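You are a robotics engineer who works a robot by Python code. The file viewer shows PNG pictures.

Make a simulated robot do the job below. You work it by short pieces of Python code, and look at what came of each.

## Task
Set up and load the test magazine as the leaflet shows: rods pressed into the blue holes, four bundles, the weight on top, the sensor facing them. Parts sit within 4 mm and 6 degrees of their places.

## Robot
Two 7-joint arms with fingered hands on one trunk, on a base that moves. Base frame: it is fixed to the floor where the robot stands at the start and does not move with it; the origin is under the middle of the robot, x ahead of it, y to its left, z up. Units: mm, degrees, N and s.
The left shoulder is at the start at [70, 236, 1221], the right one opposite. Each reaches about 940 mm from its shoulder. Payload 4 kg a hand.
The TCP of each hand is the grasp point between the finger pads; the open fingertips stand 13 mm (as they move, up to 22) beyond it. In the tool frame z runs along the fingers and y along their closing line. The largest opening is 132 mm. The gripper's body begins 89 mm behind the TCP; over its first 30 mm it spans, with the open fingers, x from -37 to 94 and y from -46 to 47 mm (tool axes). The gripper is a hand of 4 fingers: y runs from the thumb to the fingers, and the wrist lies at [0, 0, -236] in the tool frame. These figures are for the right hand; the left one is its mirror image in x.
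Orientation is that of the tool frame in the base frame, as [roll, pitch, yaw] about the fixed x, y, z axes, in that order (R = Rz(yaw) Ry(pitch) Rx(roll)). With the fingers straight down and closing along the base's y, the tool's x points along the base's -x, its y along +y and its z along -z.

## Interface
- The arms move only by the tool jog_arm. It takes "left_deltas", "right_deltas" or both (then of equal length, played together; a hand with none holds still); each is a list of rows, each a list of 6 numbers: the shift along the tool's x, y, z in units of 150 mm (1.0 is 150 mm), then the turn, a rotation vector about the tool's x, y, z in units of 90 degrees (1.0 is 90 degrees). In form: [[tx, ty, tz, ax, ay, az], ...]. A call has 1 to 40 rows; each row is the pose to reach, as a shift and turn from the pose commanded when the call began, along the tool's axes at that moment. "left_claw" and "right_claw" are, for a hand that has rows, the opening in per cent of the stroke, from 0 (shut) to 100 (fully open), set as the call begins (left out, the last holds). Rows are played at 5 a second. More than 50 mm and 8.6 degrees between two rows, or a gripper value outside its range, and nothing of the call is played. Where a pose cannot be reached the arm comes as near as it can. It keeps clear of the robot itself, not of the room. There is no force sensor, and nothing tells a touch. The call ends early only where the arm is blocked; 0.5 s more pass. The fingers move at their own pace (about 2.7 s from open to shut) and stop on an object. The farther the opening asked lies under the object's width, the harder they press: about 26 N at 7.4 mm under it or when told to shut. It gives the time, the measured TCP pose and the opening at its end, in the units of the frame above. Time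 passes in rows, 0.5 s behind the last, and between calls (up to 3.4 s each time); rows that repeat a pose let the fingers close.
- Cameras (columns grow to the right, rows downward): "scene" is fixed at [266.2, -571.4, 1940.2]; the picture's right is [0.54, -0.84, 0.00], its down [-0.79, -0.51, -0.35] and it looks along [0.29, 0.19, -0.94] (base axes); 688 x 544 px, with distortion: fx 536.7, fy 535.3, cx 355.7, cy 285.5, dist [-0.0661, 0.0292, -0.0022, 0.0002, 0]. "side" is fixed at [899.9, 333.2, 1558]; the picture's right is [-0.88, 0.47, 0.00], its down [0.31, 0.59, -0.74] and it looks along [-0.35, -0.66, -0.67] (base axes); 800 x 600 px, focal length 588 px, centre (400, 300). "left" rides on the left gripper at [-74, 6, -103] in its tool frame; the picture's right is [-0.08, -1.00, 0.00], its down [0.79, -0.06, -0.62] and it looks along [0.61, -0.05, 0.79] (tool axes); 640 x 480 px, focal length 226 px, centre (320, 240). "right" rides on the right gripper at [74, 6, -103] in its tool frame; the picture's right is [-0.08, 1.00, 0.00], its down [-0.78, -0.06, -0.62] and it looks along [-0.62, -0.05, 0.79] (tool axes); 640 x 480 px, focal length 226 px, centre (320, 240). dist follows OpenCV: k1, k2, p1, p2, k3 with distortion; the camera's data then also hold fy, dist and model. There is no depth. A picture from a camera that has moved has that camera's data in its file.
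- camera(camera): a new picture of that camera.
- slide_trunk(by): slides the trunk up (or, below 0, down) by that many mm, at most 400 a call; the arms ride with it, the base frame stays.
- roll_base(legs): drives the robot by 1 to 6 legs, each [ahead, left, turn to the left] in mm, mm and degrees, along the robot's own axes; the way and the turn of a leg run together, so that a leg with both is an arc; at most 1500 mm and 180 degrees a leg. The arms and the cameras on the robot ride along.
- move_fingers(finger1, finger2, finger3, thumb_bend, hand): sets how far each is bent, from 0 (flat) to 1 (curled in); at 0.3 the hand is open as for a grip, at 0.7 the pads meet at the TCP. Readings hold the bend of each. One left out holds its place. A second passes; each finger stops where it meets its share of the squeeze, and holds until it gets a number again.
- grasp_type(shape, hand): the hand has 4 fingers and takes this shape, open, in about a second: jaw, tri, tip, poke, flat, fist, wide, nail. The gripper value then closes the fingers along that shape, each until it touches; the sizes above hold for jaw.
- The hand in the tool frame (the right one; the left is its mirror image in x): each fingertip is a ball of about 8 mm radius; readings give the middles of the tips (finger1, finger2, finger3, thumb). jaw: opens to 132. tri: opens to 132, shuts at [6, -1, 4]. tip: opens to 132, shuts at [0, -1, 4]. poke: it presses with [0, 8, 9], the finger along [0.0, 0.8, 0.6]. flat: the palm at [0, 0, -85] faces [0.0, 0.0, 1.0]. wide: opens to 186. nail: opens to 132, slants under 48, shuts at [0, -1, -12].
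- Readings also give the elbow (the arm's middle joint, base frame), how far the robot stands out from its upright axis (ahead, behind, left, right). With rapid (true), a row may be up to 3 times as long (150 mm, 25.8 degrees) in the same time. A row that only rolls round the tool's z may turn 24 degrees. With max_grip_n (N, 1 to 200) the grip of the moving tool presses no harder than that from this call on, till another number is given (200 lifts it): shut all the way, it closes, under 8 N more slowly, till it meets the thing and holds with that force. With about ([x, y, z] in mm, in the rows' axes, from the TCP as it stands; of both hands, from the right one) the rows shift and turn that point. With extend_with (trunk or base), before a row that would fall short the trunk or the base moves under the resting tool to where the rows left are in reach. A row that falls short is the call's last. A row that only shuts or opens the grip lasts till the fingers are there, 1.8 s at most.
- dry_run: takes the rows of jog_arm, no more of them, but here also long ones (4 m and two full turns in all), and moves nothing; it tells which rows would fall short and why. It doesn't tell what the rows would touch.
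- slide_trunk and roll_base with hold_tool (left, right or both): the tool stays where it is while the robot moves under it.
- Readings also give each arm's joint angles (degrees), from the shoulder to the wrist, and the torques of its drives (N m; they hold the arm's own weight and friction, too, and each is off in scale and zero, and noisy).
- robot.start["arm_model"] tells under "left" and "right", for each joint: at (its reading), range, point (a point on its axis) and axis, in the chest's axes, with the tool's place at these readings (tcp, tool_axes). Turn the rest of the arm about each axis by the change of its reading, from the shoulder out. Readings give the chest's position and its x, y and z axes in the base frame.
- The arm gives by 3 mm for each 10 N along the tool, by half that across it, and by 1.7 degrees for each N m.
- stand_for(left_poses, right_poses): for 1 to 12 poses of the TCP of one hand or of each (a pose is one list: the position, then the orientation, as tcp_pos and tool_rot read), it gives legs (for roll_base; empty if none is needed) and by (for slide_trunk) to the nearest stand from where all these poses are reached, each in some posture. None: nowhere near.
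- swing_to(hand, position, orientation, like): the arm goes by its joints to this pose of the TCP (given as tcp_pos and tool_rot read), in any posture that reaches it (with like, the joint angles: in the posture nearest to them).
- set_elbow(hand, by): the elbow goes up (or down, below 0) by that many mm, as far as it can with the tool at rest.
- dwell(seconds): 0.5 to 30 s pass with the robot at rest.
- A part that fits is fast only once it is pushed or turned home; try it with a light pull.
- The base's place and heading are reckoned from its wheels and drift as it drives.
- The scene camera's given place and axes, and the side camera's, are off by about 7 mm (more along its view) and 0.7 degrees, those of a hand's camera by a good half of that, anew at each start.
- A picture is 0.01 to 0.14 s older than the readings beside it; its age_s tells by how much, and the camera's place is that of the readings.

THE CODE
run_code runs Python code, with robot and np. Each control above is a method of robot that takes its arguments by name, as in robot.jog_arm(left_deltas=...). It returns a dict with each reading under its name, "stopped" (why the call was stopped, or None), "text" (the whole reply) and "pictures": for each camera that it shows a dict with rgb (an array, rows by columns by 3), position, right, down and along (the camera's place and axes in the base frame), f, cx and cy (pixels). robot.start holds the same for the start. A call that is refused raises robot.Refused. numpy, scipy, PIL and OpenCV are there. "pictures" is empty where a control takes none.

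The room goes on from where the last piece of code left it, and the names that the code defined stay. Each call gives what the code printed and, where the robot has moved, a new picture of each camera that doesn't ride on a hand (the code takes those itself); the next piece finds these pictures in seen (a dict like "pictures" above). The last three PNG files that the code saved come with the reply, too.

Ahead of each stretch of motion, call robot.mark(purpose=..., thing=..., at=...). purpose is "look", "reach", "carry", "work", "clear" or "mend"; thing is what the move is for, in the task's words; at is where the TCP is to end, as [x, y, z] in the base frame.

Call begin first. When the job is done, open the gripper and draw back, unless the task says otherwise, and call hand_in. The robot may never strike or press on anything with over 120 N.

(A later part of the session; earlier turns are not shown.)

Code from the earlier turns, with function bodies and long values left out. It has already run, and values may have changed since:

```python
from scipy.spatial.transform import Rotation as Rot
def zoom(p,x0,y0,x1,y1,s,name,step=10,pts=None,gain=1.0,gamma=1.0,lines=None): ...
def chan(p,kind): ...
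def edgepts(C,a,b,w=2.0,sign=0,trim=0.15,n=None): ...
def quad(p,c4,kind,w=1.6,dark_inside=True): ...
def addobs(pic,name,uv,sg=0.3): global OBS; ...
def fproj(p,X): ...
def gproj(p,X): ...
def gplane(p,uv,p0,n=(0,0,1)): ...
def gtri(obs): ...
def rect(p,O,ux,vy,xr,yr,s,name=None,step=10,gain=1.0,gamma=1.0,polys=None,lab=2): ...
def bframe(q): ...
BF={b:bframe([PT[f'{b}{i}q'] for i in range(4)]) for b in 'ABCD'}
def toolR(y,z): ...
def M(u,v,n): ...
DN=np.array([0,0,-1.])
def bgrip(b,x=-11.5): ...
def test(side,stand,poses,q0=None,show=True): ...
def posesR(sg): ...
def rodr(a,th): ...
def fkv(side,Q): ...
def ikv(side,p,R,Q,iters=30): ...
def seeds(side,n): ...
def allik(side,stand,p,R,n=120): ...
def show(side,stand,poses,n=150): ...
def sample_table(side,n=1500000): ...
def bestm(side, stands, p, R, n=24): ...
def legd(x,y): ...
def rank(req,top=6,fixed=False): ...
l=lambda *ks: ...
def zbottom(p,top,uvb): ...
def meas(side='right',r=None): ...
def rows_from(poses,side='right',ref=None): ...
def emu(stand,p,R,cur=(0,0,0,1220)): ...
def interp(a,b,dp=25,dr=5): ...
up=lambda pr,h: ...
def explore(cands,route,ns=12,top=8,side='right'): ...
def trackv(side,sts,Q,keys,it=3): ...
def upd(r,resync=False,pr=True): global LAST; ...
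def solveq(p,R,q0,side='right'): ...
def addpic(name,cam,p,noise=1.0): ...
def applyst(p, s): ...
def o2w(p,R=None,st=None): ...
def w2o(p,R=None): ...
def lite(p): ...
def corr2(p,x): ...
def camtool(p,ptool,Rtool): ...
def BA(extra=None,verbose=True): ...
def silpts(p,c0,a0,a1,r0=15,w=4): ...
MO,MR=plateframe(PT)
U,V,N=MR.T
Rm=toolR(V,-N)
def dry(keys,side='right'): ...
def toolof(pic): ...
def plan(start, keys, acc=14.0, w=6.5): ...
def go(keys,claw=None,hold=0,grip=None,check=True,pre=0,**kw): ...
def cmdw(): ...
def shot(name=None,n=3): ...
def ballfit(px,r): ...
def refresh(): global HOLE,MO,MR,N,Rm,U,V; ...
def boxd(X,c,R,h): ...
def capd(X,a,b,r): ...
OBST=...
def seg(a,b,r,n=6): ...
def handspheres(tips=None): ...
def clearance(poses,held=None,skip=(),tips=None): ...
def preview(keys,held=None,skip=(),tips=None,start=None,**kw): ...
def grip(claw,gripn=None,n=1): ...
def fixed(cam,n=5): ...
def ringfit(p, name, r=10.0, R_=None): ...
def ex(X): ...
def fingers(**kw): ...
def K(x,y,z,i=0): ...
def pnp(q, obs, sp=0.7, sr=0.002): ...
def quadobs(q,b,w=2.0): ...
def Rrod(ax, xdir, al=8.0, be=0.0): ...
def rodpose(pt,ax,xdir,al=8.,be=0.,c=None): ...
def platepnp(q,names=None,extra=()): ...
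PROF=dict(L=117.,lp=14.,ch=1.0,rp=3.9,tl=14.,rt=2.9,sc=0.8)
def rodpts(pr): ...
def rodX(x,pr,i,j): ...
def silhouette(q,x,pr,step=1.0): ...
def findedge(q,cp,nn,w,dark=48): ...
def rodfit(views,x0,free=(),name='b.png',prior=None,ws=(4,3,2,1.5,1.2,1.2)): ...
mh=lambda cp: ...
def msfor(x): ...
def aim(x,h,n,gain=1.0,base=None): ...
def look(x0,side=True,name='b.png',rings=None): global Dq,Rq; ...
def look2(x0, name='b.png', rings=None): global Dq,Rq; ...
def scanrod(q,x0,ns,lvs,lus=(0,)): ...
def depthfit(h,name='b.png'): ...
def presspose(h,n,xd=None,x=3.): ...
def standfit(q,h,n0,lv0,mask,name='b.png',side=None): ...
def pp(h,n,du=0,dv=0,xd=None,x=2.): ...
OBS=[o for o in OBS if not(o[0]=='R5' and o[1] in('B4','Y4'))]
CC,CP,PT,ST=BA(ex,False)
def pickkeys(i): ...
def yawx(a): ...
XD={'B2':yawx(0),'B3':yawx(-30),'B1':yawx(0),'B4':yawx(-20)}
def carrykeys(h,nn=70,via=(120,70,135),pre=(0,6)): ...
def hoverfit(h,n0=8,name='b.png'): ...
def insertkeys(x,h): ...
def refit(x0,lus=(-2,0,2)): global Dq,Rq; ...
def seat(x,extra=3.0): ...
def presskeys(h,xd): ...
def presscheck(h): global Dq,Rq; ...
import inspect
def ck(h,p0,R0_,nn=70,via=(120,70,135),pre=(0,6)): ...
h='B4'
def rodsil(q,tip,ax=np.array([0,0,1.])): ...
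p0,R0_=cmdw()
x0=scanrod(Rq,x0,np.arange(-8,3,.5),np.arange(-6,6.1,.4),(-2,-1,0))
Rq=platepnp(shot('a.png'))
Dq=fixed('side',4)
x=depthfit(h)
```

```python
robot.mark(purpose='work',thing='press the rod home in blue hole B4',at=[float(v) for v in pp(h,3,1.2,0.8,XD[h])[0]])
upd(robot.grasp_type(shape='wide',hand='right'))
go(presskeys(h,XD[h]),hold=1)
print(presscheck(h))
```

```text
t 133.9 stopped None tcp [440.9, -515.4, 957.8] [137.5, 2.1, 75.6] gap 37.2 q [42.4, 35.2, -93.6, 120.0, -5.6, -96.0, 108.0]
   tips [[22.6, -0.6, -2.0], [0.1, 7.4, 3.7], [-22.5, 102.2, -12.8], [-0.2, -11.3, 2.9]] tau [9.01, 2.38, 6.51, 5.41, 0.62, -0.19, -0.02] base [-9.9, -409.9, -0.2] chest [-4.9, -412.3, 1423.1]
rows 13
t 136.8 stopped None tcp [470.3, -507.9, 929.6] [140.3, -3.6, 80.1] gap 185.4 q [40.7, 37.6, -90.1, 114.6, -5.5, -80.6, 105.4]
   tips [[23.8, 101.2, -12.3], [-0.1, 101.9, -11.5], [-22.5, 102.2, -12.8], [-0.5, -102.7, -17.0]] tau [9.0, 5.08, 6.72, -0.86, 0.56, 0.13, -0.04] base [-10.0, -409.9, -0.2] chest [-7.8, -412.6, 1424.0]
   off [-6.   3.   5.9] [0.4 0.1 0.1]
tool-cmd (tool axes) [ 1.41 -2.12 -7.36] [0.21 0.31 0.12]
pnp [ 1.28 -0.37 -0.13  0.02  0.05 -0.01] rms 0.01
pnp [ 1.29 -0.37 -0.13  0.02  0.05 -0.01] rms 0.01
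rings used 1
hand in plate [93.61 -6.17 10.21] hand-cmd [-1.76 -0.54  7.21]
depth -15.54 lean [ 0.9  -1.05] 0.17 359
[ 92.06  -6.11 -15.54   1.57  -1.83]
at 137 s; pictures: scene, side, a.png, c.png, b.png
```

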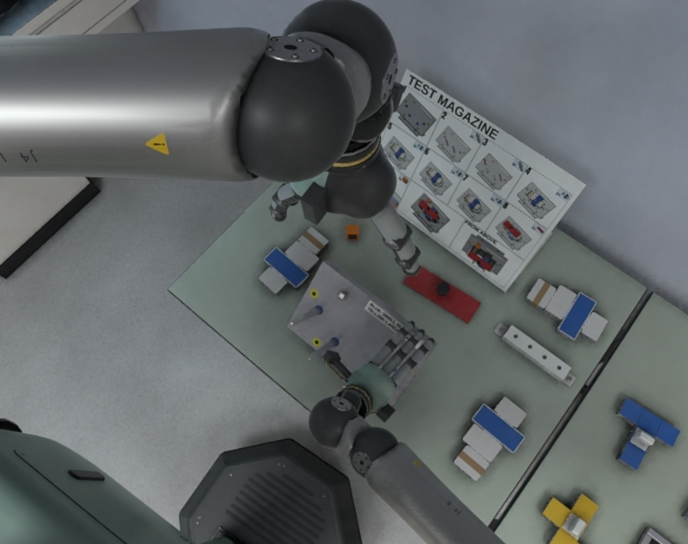

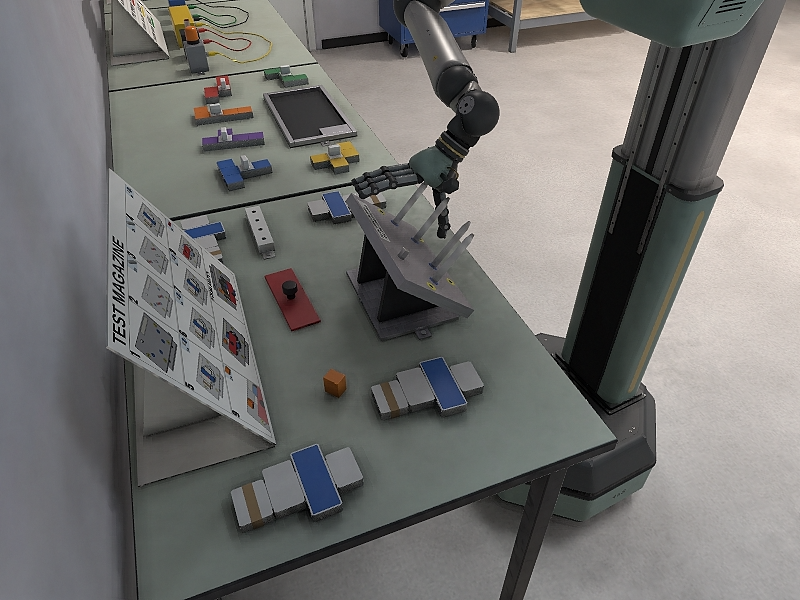

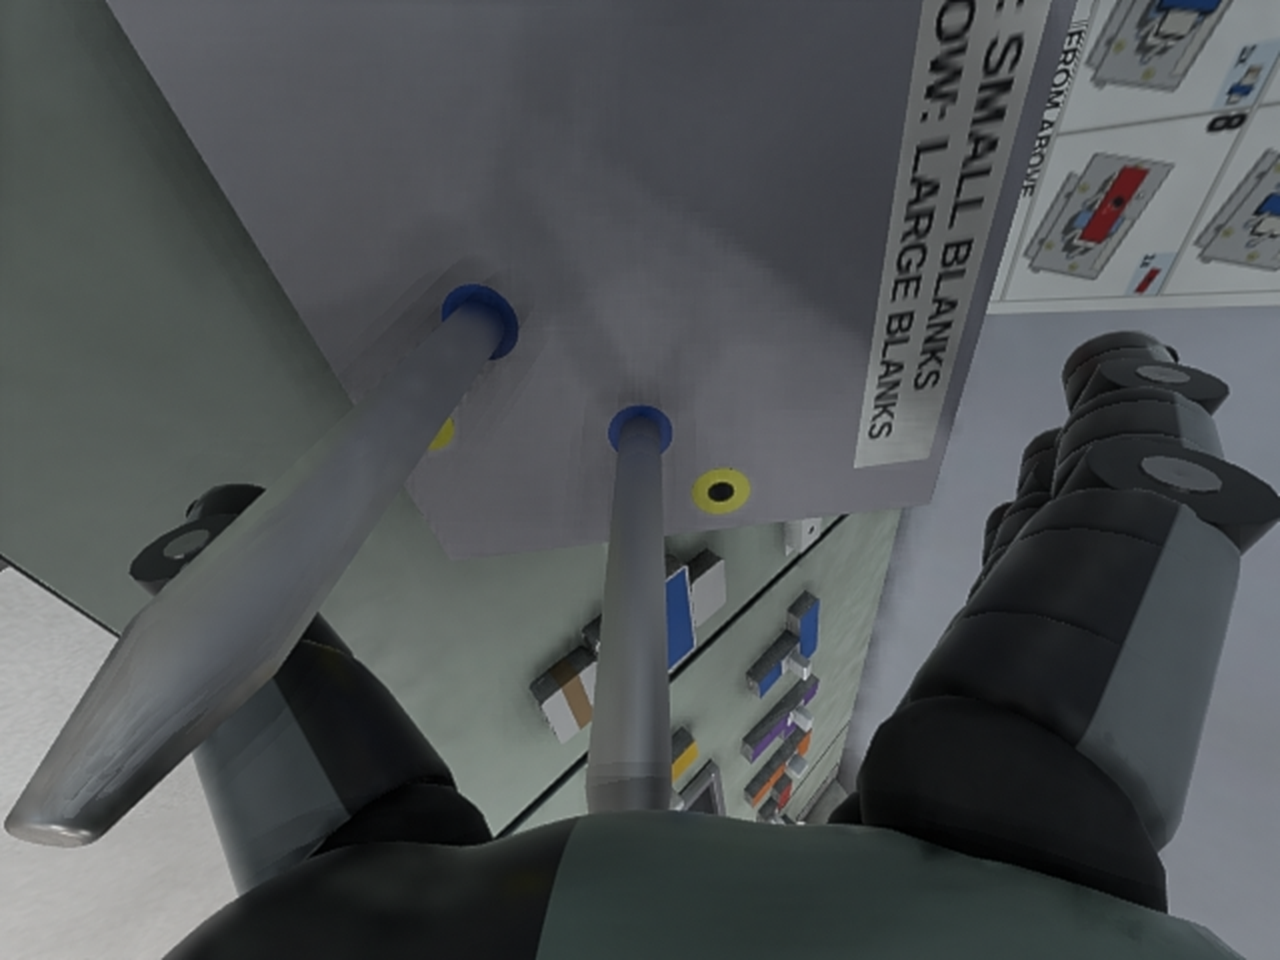

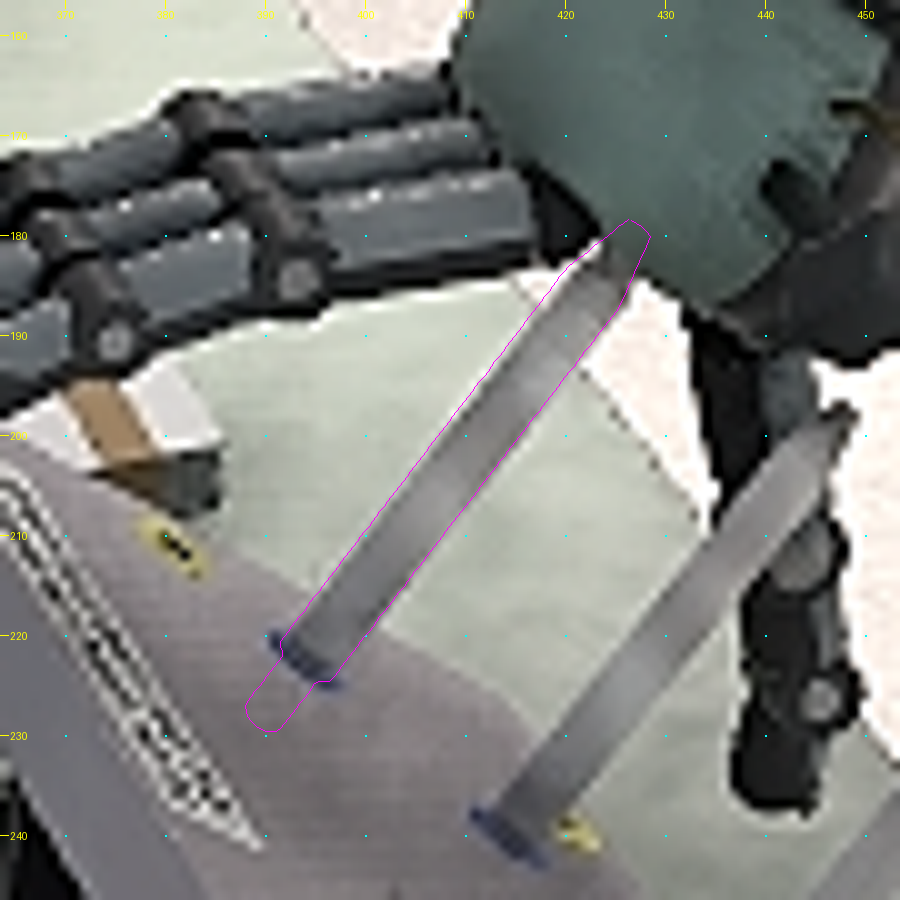

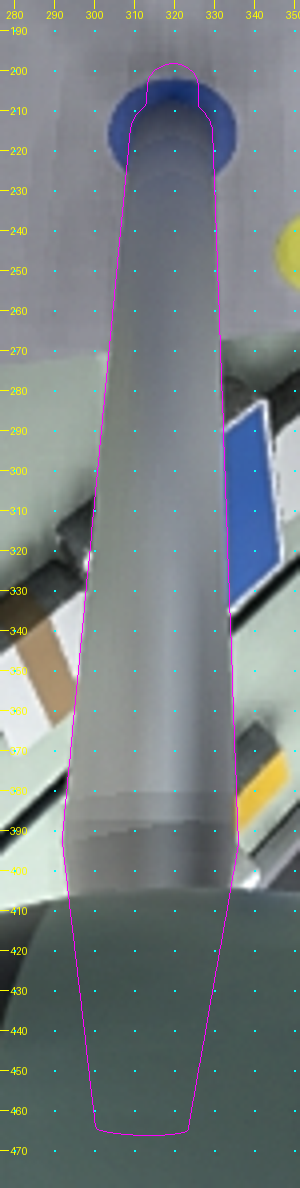

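```python
OBST['rB4']=lambda X:capd(X,M(*HOLE['B4'],0),M(*HOLE['B4'],100),6)
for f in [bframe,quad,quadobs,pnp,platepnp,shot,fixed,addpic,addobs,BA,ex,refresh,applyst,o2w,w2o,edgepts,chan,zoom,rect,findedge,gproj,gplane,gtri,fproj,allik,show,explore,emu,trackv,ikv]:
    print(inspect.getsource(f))
print(BF);print(sorted(PT));print(list(CP),ST,CC)
```

```text
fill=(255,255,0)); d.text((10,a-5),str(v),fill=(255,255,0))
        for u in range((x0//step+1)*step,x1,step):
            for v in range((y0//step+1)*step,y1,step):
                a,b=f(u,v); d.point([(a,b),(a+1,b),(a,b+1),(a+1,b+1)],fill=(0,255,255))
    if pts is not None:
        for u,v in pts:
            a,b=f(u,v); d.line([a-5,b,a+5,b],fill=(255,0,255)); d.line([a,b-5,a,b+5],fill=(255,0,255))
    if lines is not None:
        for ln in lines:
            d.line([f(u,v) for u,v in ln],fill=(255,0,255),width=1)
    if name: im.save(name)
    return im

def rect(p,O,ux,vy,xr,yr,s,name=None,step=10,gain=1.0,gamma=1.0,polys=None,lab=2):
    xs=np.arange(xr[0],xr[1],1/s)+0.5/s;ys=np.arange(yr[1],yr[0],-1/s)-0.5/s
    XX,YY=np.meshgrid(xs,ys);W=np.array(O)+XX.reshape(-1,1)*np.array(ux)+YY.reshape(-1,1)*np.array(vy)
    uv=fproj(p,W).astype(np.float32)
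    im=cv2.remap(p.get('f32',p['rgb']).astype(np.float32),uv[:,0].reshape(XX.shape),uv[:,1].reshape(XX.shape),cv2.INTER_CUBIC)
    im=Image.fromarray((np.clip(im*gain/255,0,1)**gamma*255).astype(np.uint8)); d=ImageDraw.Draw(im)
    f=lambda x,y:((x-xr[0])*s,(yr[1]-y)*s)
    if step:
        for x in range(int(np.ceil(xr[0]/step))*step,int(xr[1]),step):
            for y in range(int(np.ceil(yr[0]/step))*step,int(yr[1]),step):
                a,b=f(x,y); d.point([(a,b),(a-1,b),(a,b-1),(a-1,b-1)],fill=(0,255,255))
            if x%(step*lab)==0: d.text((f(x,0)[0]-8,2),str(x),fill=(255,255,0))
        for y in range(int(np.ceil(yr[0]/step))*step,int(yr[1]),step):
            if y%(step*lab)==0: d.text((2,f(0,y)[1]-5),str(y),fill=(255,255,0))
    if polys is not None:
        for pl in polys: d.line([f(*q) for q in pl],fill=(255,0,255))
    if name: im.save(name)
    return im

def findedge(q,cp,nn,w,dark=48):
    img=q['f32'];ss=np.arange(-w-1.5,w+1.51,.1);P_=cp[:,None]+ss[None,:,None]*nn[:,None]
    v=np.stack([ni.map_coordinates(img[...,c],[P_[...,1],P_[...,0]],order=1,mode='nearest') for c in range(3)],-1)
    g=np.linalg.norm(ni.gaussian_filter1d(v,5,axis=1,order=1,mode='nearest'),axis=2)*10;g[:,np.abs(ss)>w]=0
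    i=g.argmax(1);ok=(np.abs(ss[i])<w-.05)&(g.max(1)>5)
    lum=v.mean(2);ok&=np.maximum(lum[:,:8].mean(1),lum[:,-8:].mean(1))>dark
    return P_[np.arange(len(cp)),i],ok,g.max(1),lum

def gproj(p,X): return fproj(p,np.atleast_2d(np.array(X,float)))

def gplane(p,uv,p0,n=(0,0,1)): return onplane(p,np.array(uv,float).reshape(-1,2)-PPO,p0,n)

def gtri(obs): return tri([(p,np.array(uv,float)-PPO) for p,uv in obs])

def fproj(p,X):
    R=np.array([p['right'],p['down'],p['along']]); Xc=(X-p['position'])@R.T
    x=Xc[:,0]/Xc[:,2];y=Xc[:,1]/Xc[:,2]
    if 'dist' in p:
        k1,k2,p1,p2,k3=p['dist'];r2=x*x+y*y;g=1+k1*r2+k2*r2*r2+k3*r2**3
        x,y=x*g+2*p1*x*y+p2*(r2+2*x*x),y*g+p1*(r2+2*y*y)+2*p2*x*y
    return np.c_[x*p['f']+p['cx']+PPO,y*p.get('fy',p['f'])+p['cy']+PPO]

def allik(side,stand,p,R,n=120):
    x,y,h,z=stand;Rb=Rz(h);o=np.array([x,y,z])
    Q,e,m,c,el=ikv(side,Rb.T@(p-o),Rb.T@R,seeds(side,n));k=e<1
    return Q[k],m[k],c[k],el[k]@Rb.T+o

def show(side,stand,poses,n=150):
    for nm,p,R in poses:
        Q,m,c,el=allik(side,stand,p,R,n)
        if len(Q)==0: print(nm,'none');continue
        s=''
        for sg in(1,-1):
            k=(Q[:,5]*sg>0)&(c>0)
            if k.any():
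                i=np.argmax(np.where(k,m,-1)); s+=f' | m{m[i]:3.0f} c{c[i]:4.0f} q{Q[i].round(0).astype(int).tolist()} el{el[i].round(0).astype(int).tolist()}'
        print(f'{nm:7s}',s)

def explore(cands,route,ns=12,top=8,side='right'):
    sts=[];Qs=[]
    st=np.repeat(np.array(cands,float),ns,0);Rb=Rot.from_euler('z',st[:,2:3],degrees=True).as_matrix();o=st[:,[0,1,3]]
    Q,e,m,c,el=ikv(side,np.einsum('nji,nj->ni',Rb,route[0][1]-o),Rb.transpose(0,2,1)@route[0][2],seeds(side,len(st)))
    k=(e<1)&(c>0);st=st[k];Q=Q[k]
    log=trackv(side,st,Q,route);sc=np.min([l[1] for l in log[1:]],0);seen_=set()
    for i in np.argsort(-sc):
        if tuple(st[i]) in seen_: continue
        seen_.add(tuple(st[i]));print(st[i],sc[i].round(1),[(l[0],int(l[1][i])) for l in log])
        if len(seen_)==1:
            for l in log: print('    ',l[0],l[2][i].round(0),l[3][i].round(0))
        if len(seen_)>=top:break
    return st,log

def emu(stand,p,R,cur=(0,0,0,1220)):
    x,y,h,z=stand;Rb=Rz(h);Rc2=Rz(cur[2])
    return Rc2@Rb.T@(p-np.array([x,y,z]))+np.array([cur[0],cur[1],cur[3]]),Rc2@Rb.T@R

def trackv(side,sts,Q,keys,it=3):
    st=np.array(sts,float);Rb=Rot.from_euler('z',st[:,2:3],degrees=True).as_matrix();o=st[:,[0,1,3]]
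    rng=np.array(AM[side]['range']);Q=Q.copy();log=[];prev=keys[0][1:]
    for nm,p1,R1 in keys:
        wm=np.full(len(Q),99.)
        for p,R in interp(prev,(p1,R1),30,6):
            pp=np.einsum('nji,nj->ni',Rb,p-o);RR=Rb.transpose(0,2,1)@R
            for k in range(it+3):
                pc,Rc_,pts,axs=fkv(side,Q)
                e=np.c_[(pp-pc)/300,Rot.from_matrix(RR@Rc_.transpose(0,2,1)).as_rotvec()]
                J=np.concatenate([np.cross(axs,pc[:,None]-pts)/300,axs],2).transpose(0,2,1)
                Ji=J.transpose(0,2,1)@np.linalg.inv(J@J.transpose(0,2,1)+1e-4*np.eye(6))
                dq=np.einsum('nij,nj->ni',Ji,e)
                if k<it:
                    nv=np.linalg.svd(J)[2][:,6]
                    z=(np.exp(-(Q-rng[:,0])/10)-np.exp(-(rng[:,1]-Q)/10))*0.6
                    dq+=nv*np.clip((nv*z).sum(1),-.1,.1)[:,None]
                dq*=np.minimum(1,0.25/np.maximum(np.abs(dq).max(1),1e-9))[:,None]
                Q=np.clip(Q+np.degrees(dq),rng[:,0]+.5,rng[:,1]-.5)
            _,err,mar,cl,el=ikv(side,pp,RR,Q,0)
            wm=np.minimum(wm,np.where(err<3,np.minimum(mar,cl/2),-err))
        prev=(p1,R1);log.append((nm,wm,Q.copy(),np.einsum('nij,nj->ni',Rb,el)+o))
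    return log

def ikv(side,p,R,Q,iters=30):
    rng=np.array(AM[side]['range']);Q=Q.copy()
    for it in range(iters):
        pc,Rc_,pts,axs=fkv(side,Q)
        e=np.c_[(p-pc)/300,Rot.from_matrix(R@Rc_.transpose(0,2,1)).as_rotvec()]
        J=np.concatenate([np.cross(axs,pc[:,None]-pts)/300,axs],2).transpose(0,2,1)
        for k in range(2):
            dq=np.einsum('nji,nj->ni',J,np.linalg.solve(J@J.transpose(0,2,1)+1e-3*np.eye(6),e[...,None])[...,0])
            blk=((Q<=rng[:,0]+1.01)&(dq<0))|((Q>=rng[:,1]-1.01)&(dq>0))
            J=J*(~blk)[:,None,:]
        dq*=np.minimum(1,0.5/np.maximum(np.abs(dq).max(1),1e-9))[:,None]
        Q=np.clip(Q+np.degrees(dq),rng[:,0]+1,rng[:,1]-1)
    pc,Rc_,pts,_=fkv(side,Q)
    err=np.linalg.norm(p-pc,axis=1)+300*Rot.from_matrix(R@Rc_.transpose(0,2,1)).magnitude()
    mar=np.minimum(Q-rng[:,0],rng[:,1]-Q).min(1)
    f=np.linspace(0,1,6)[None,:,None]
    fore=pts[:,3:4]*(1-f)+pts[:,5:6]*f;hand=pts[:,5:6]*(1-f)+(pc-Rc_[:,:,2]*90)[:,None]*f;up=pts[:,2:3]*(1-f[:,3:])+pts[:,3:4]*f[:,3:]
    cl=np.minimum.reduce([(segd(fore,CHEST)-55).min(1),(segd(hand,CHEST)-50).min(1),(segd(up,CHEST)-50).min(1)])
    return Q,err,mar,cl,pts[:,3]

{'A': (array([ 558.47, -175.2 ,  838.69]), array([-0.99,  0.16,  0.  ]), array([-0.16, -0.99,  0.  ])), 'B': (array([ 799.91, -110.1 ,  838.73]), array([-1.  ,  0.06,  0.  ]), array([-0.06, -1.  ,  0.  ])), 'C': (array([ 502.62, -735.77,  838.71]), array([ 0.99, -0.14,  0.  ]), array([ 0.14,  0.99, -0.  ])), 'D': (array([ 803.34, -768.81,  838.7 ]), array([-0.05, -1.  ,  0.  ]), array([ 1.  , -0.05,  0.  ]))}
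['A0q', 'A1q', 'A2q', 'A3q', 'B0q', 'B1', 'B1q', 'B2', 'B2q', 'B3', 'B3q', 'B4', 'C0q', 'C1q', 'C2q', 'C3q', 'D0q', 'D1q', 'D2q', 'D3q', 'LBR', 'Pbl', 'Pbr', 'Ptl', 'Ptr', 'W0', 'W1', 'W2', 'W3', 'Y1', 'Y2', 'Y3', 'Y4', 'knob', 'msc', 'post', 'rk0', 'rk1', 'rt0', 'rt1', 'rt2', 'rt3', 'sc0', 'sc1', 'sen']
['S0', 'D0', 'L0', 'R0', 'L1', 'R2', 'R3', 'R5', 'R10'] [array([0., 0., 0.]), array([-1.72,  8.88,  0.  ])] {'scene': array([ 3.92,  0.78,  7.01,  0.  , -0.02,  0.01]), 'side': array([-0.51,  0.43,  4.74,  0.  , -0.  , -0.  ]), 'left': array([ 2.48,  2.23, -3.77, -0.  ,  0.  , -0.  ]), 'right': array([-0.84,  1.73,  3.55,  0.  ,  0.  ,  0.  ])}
at 137 s; pictures: none, as the robot has not moved
```

```python
for b in 'ABCD':
    Pq=np.array([PT[f'{b}{i}q'] for i in range(4)]);print(b,Pq.round(1).tolist(),np.linalg.norm(Pq-np.roll(Pq,1,0),axis=1),bframe(Pq))
print([o[:2] for o in OBS if o[1][0] in 'ABCD' and o[1][-1]=='q'])
```

```text
A [[583.5, -131.3, 839.0], [568.1, -228.8, 839.1], [531.3, -222.5, 839.2], [546.5, -125.5, 838.9]] [37.37 98.78 37.36 98.23] (array([ 557.33, -177.03,  839.02]), array([-0.99,  0.16,  0.  ]), array([-0.16, -0.99,  0.  ]))
B [[819.6, -63.4, 838.9], [813.8, -162.2, 839.1], [776.3, -159.9, 839.2], [782.1, -61.3, 839.0]] [37.53 99.03 37.57 98.72] (array([ 797.93, -111.7 ,  839.01]), array([-1.  ,  0.06,  0.  ]), array([-0.06, -1.  ,  0.  ]))
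C [[477.5, -782.2, 839.0], [491.1, -684.8, 839.2], [527.4, -690.1, 838.8], [514.0, -786.9, 839.1]] [36.82 98.39 36.67 97.73] (array([ 502.5 , -735.99,  839.01]), array([ 0.99, -0.14,  0.  ]), array([ 0.14,  0.99, -0.  ]))
D [[753.4, -747.4, 839.0], [851.8, -752.4, 839.1], [850.3, -789.0, 839.0], [751.7, -783.9, 839.0]] [36.61 98.5  36.58 98.75] (array([ 801.82, -768.16,  839.03]), array([-0.05, -1.  ,  0.  ]), array([ 1.  , -0.05,  0.  ]))
[('S0', 'A0q'), ('S0', 'A1q'), ('S0', 'A2q'), ('S0', 'A3q'), ('D0', 'A0q'), ('D0', 'A1q'), ('D0', 'A2q'), ('D0', 'A3q'), ('L0', 'A0q'), ('L0', 'A1q'), ('L0', 'A2q'), ('L0', 'A3q'), ('S0', 'B0q'), ('S0', 'B1q'), ('S0', 'B2q'), ('S0', 'B3q'), ('D0', 'B0q'), ('D0', 'B1q'), ('D0', 'B2q'), ('D0', 'B3q'), ('S0', 'C0q'), ('S0', 'C1q'), ('S0', 'C2q'), ('S0', 'C3q'), ('D0', 'C0q'), ('D0', 'C1q'), ('D0', 'C2q'), ('D0', 'C3q'), ('R0', 'C0q'), ('R0', 'C1q'), ('R0', 'C2q'), ('R0', 'C3q'), ('S0', 'D0q'), ('S0', 'D1q'), ('S0', 'D2q'), ('S0', 'D3q'), ('L1', 'A0q'), ('L1', 'A1q'), ('L1', 'A2q'), ('L1', 'A3q'), ('L1', 'C0q'), ('L1', 'C1q'), ('L1', 'C2q'), ('L1', 'C3q'), ('R2', 'D0q'), ('R2', 'D1q'), ('R2', 'D3q'), ('R2', 'C1q'), ('R2', 'C2q'), ('R2', 'C3q'), ('R3', 'D1q'), ('R3', 'D2q'), ('R3', 'C1q'), ('R3', 'C2q'), ('R5', 'C0q'), ('R5', 'C1q'), ('R5', 'C2q'), ('R5', 'C3q'), ('R10', 'C0q'), ('R10', 'C1q'), ('R10', 'C2q'), ('R10', 'C3q')]
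at 137 s; pictures: none, as the robot has not moved
```

```python
for b in 'ABCD': BF[b]=bframe([PT[f'{b}{i}q'] for i in range(4)])
GX=-11.5;GZ=2.3
def bgrip(b,dz=0):
    c,ux,vy=BF[b];return c+ux*GX+[0,0,dz-GZ],toolR(vy,DN)
def mix(Ra,Rb,f): return Ra@Rot.from_rotvec(Rot.from_matrix(Ra.T@Rb).as_rotvec()*f).as_matrix()
TP_jaw=[[23,67,5],[0,67,5],[-23,67,5],[0,-69,4]];TP_hold=[[23,50.5,5],[0,60.5,5],[-23,60.5,5],[0,-62,4]]
xd=XD['B4'];ks0=[pp(h,25,0,0,xd)+(6,3),pp(h,62,8,0,xd)+(20,)]
pc,Rc=bgrip('C')
ks=[(M(215,0,85),mix(ks0[-1][1],Rc,.25),36,60),(pc+[0,8,85],Rc,36,35),(pc+[0,0,22],Rc,22,8),(pc,Rc,9)]
preview(ks0,None,());preview(ks,None,('bC',),start=ks0[-1][:2]);preview(ks,None,('bC',),TP_jaw,start=ks0[-1][:2])
ps=plan(cmdw(),ks0)+plan(ks0[-1][:2],ks)
r=dry(ps)
# bundle as spheres in the tool frame
def bundleS(gx=GX):
    s=[]
    for x_ in np.arange(-104,56,10.):
        ys=(-21,0,21) if (x_<-62 or x_>20) else ((-21,0,21,35) if x_<-20 else (-45,-21,0,21,45))
        for y_ in ys: s.append([gx-x_,y_,8.25-GZ,8.3])
    return np.array(s)
BUNH=bundleS()
def bpose(n,dv=0,du=0): return M(25.15+GX+du,-6.14+dv,n+16.5-GZ),Rm
ks2=[(pc+[0,0,12],Rc,8,5),(pc+[0,0,70],mix(Rc,Rm,.05),22,40),(M(215,10,150),mix(Rc,Rm,.7),36,70),bpose(125,3,0)+(30,15),bpose(108,2.5)+(10,)]
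preview(ks2,BUNH,('bC','table'),TP_hold,start=(pc,Rc))
r=dry(ps[::3]+[ps[-1]]+plan((pc,Rc),ks2)[::2]+[bpose(108,2.5),bpose(50),bpose(0)])
```

```text
clearance 7 rows {'hand:plate': (12.8, 0), 'hand:rB3': (14.7, 0), 'hand:rB4': (-13.8, 0)}
clearance 21 rows {'hand:table': (15.7, 20)}
clearance 21 rows {'hand:table': (-0.8, 20)}
every row is in reach
right fingertips at the last pose, as now bent (base frame): [[484.0, -640.0, 848.0], [506.0, -642.0, 848.0], [529.0, -645.0, 849.0], [478.0, -844.0, 853.0]]
clearance 21 rows {'hand:rB3': (29.0, 17), 'held:rB2': (8.4, 20), 'held:rB3': (8.0, 20), 'held:rB1': (6.7, 20), 'held:rB4': (12.4, 20)}
every row is in reach
right fingertips at the last pose, as now bent (base frame): [[549.0, -413.0, 1006.0], [547.0, -436.0, 1006.0], [544.0, -459.0, 1007.0], [389.0, -419.0, 879.0]]
at 137 s; pictures: scene, side
```

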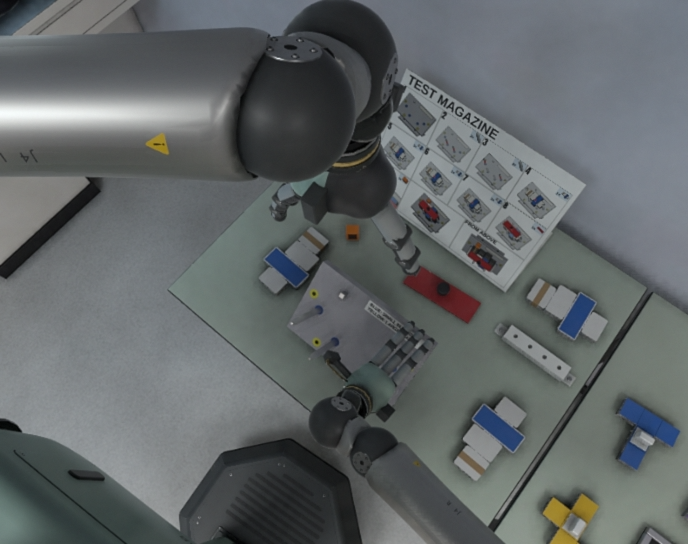

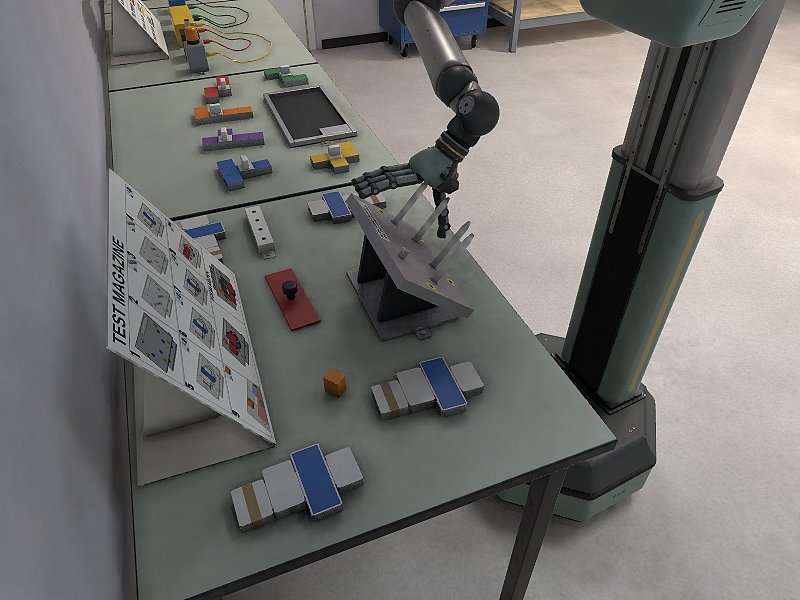

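```python
robot.mark(purpose='clear',thing='rod in blue hole B4',at=[float(v) for v in ks0[-1][0]])
go(ks0)
robot.mark(purpose='reach',thing='first bundle',at=[float(v) for v in pc])
W=132/186
go(ks[:2]+[(pc+[0,0,24],Rc,20)],claw=119*W)
Rq=shot('a.png');Dq=fixed('side',4)
c=gproj(Dq,M(0,-20,40))[0].astype(int)
zoom(Dq,c[0]-70,c[1]-70,c[0]+70,c[1]+60,7,'c.png',gain=1.3,lines=[silhouette(Dq,np.array([*HOLE[k],-15,0,0]),PROF,.5)[0] for k in('B1','B2','B3','B4')])
OUT=np.array([[-110.5,-28.3],[-22,-28.3],[-22,-52.5],[22,-52.5],[22,-28.3],[60.5,-28.3],[60.5,28.3],[22,28.3],[22,52.5],[-22,52.5],[-22,42.5],[-65,42.5],[-65,28.3],[-110.5,28.3],[-110.5,-28.3]])
c,ux,vy=BF['C'];rect(Rq,c,ux,vy,(-125,75),(-70,70),6,'b.png',gain=1.3,polys=[OUT])
```

```text
rows 7
t 138.7 stopped None tcp [437.6, -512.6, 968.0] [140.3, -3.3, 79.9] gap 185.4 q [39.3, 40.5, -88.8, 124.8, -5.4, -88.2, 104.4]
   tips [[23.8, 101.2, -12.3], [-0.1, 101.9, -11.5], [-22.5, 102.2, -12.8], [-0.5, -102.7, -17.0]] tau [8.02, 1.94, 6.22, 6.99, 0.66, -0.15, -0.01] base [-10.0, -409.9, -0.2] chest [-3.9, -413.8, 1423.0]
   off [ 0.3  1.  -0.4] [ 0.1  0.1 -0.1]
rows 19
t 143.7 stopped None tcp [491.8, -744.4, 859.7] [-179.9, -0.3, 171.9] gap 119.6 q [53.2, 48.5, -78.4, 81.0, -69.0, -20.5, 34.2]
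   tips [[23.3, 67.1, 6.1], [0.6, 67.5, 6.0], [-22.8, 67.6, 5.3], [0.0, -69.0, 4.2]] tau [11.92, 5.52, 7.57, 2.07, 0.14, -0.06, -0.04] base [-9.9, -409.9, -0.2] chest [-3.1, -413.9, 1424.8]
   off [-0.7 -1.1 -1. ] [-0.1  0.3 -0.1]
tool-cmd (tool axes) [0.33 0.1  0.6 ] [ 0.03  0.15 -0.03]
at 144 s; pictures: scene, side, a.png, c.png, b.png
```

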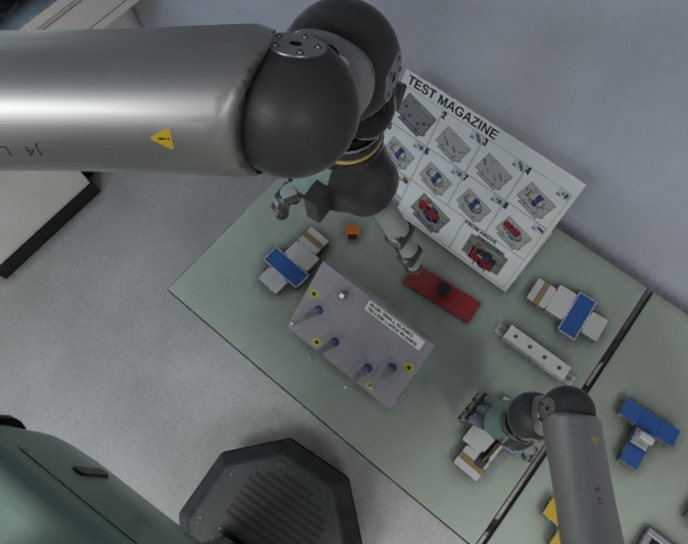

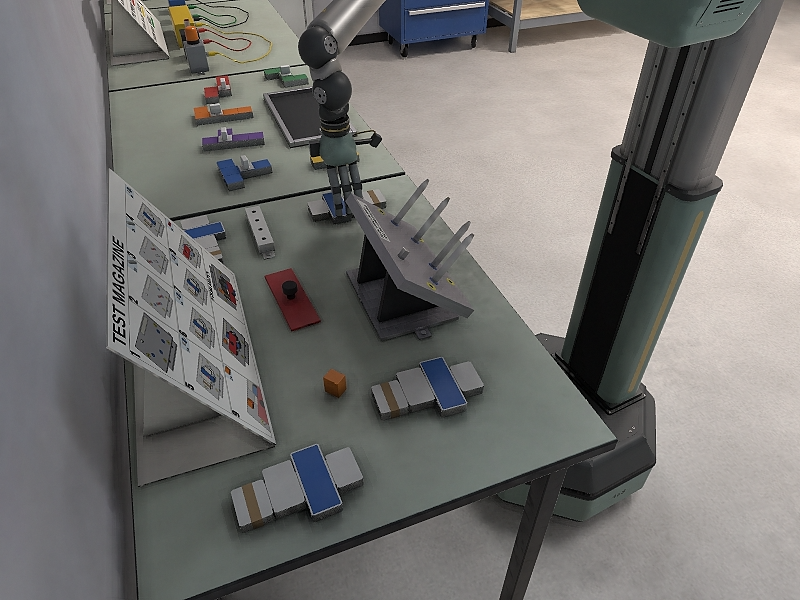

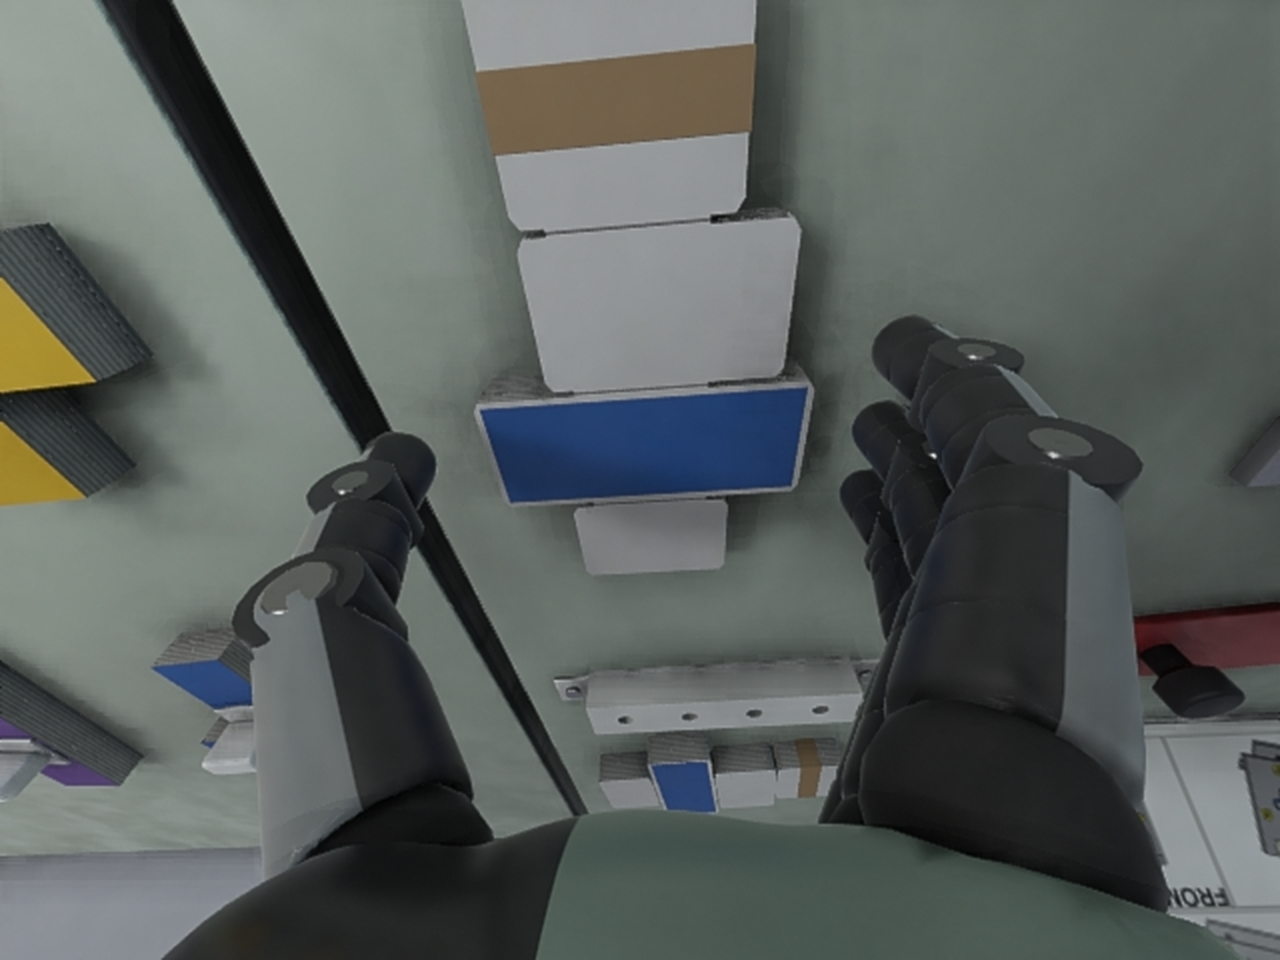

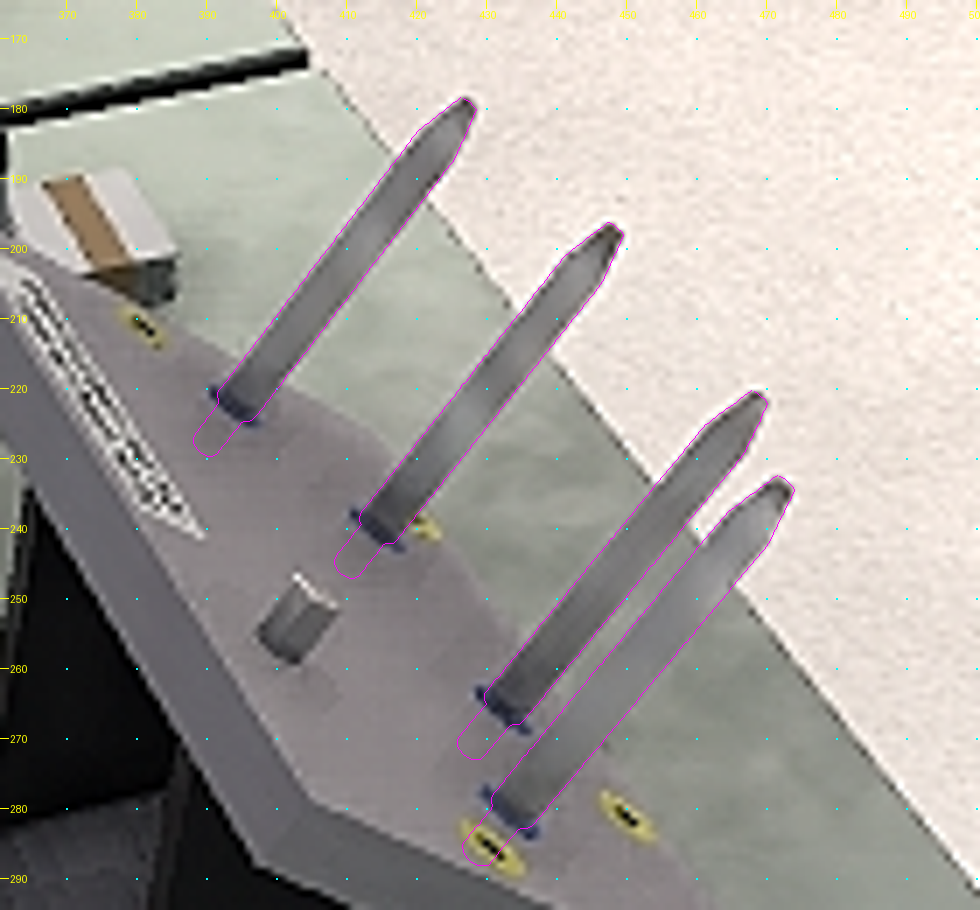

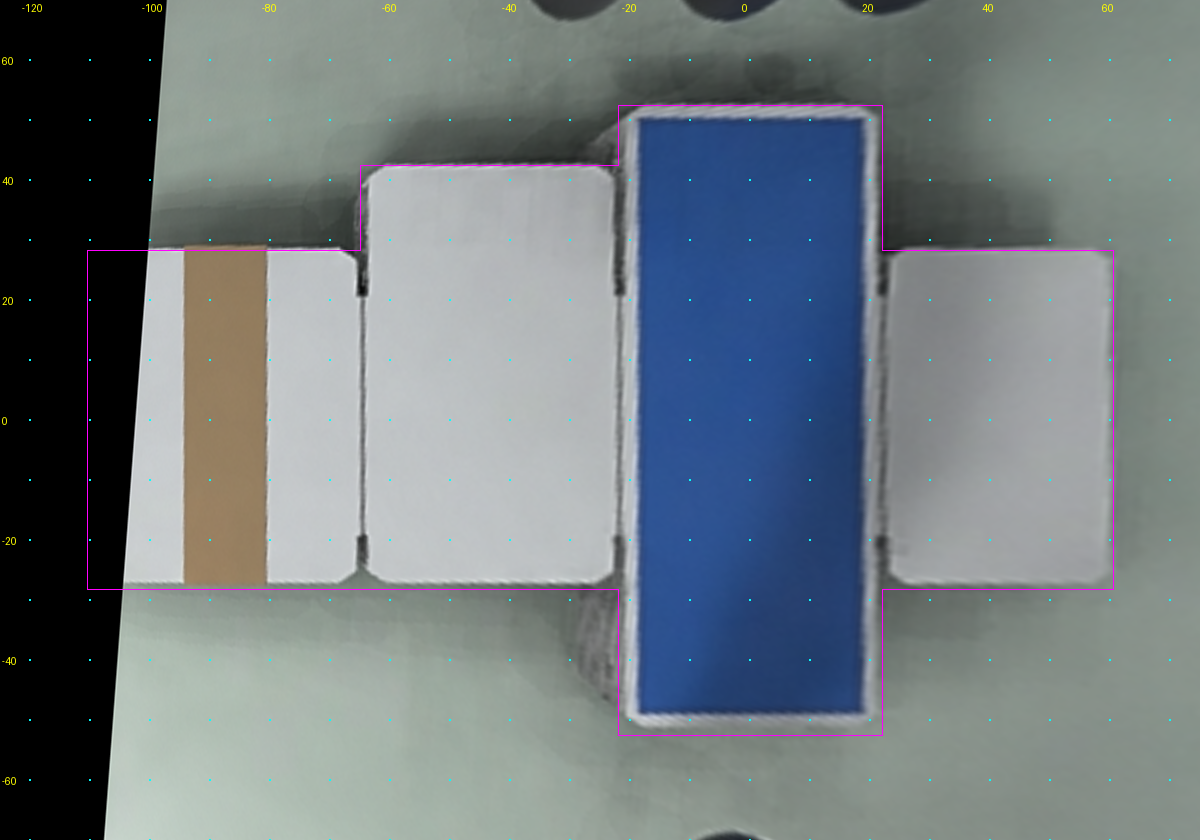

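```python
GZ=1.4;TH=16.8
BF['C']=(BF['C'][0]+BF['C'][2]*0.6,)+BF['C'][1:]
pc,Rc=bgrip('C');pc=pc+Rc[:,1]*0.7
go([(pc,Rc,9)])
r=grip(60*W,18)
Rq=shot('a.png')
c,ux,vy=BF['C'];rect(Rq,c,ux,vy,(-125,75),(-70,70),6,'b.png',gain=1.3,polys=[OUT])
```

```text
rows 3
t 144.8 stopped None tcp [491.9, -743.0, 837.6] [180.0, -0.3, 171.9] gap 119.6 q [51.7, 46.7, -79.1, 77.5, -66.1, -20.7, 31.9]
   tips [[23.3, 67.1, 6.1], [0.6, 67.5, 6.0], [-22.8, 67.6, 5.3], [0.0, -69.0, 4.2]] tau [12.15, 6.83, 7.56, 2.68, 0.11, -0.07, 0.09] base [-9.9, -409.9, -0.2] chest [-3.1, -414.0, 1424.8]
   off [-0.8 -1.  -0. ] [ 0.   0.3 -0.1]
t 145.9 stopped None tcp [492.4, -741.7, 837.2] [180.0, -0.2, 171.9] gap 98.6 q [51.7, 46.6, -79.1, 77.3, -66.0, -20.7, 31.8]
   tips [[23.1, 43.8, 5.8], [0.3, 60.2, 5.6], [-23.7, 58.3, 5.2], [0.2, -66.0, 4.6]] tau [12.03, 7.39, 7.45, 1.86, 0.1, -0.1, -0.06] base [-9.9, -409.9, -0.2] chest [-3.2, -413.8, 1424.8]
tool-cmd (tool axes) [-0.22  0.19  0.22] [-0.    0.    0.07]
at 146 s; pictures: scene, side, a.png, b.png
```

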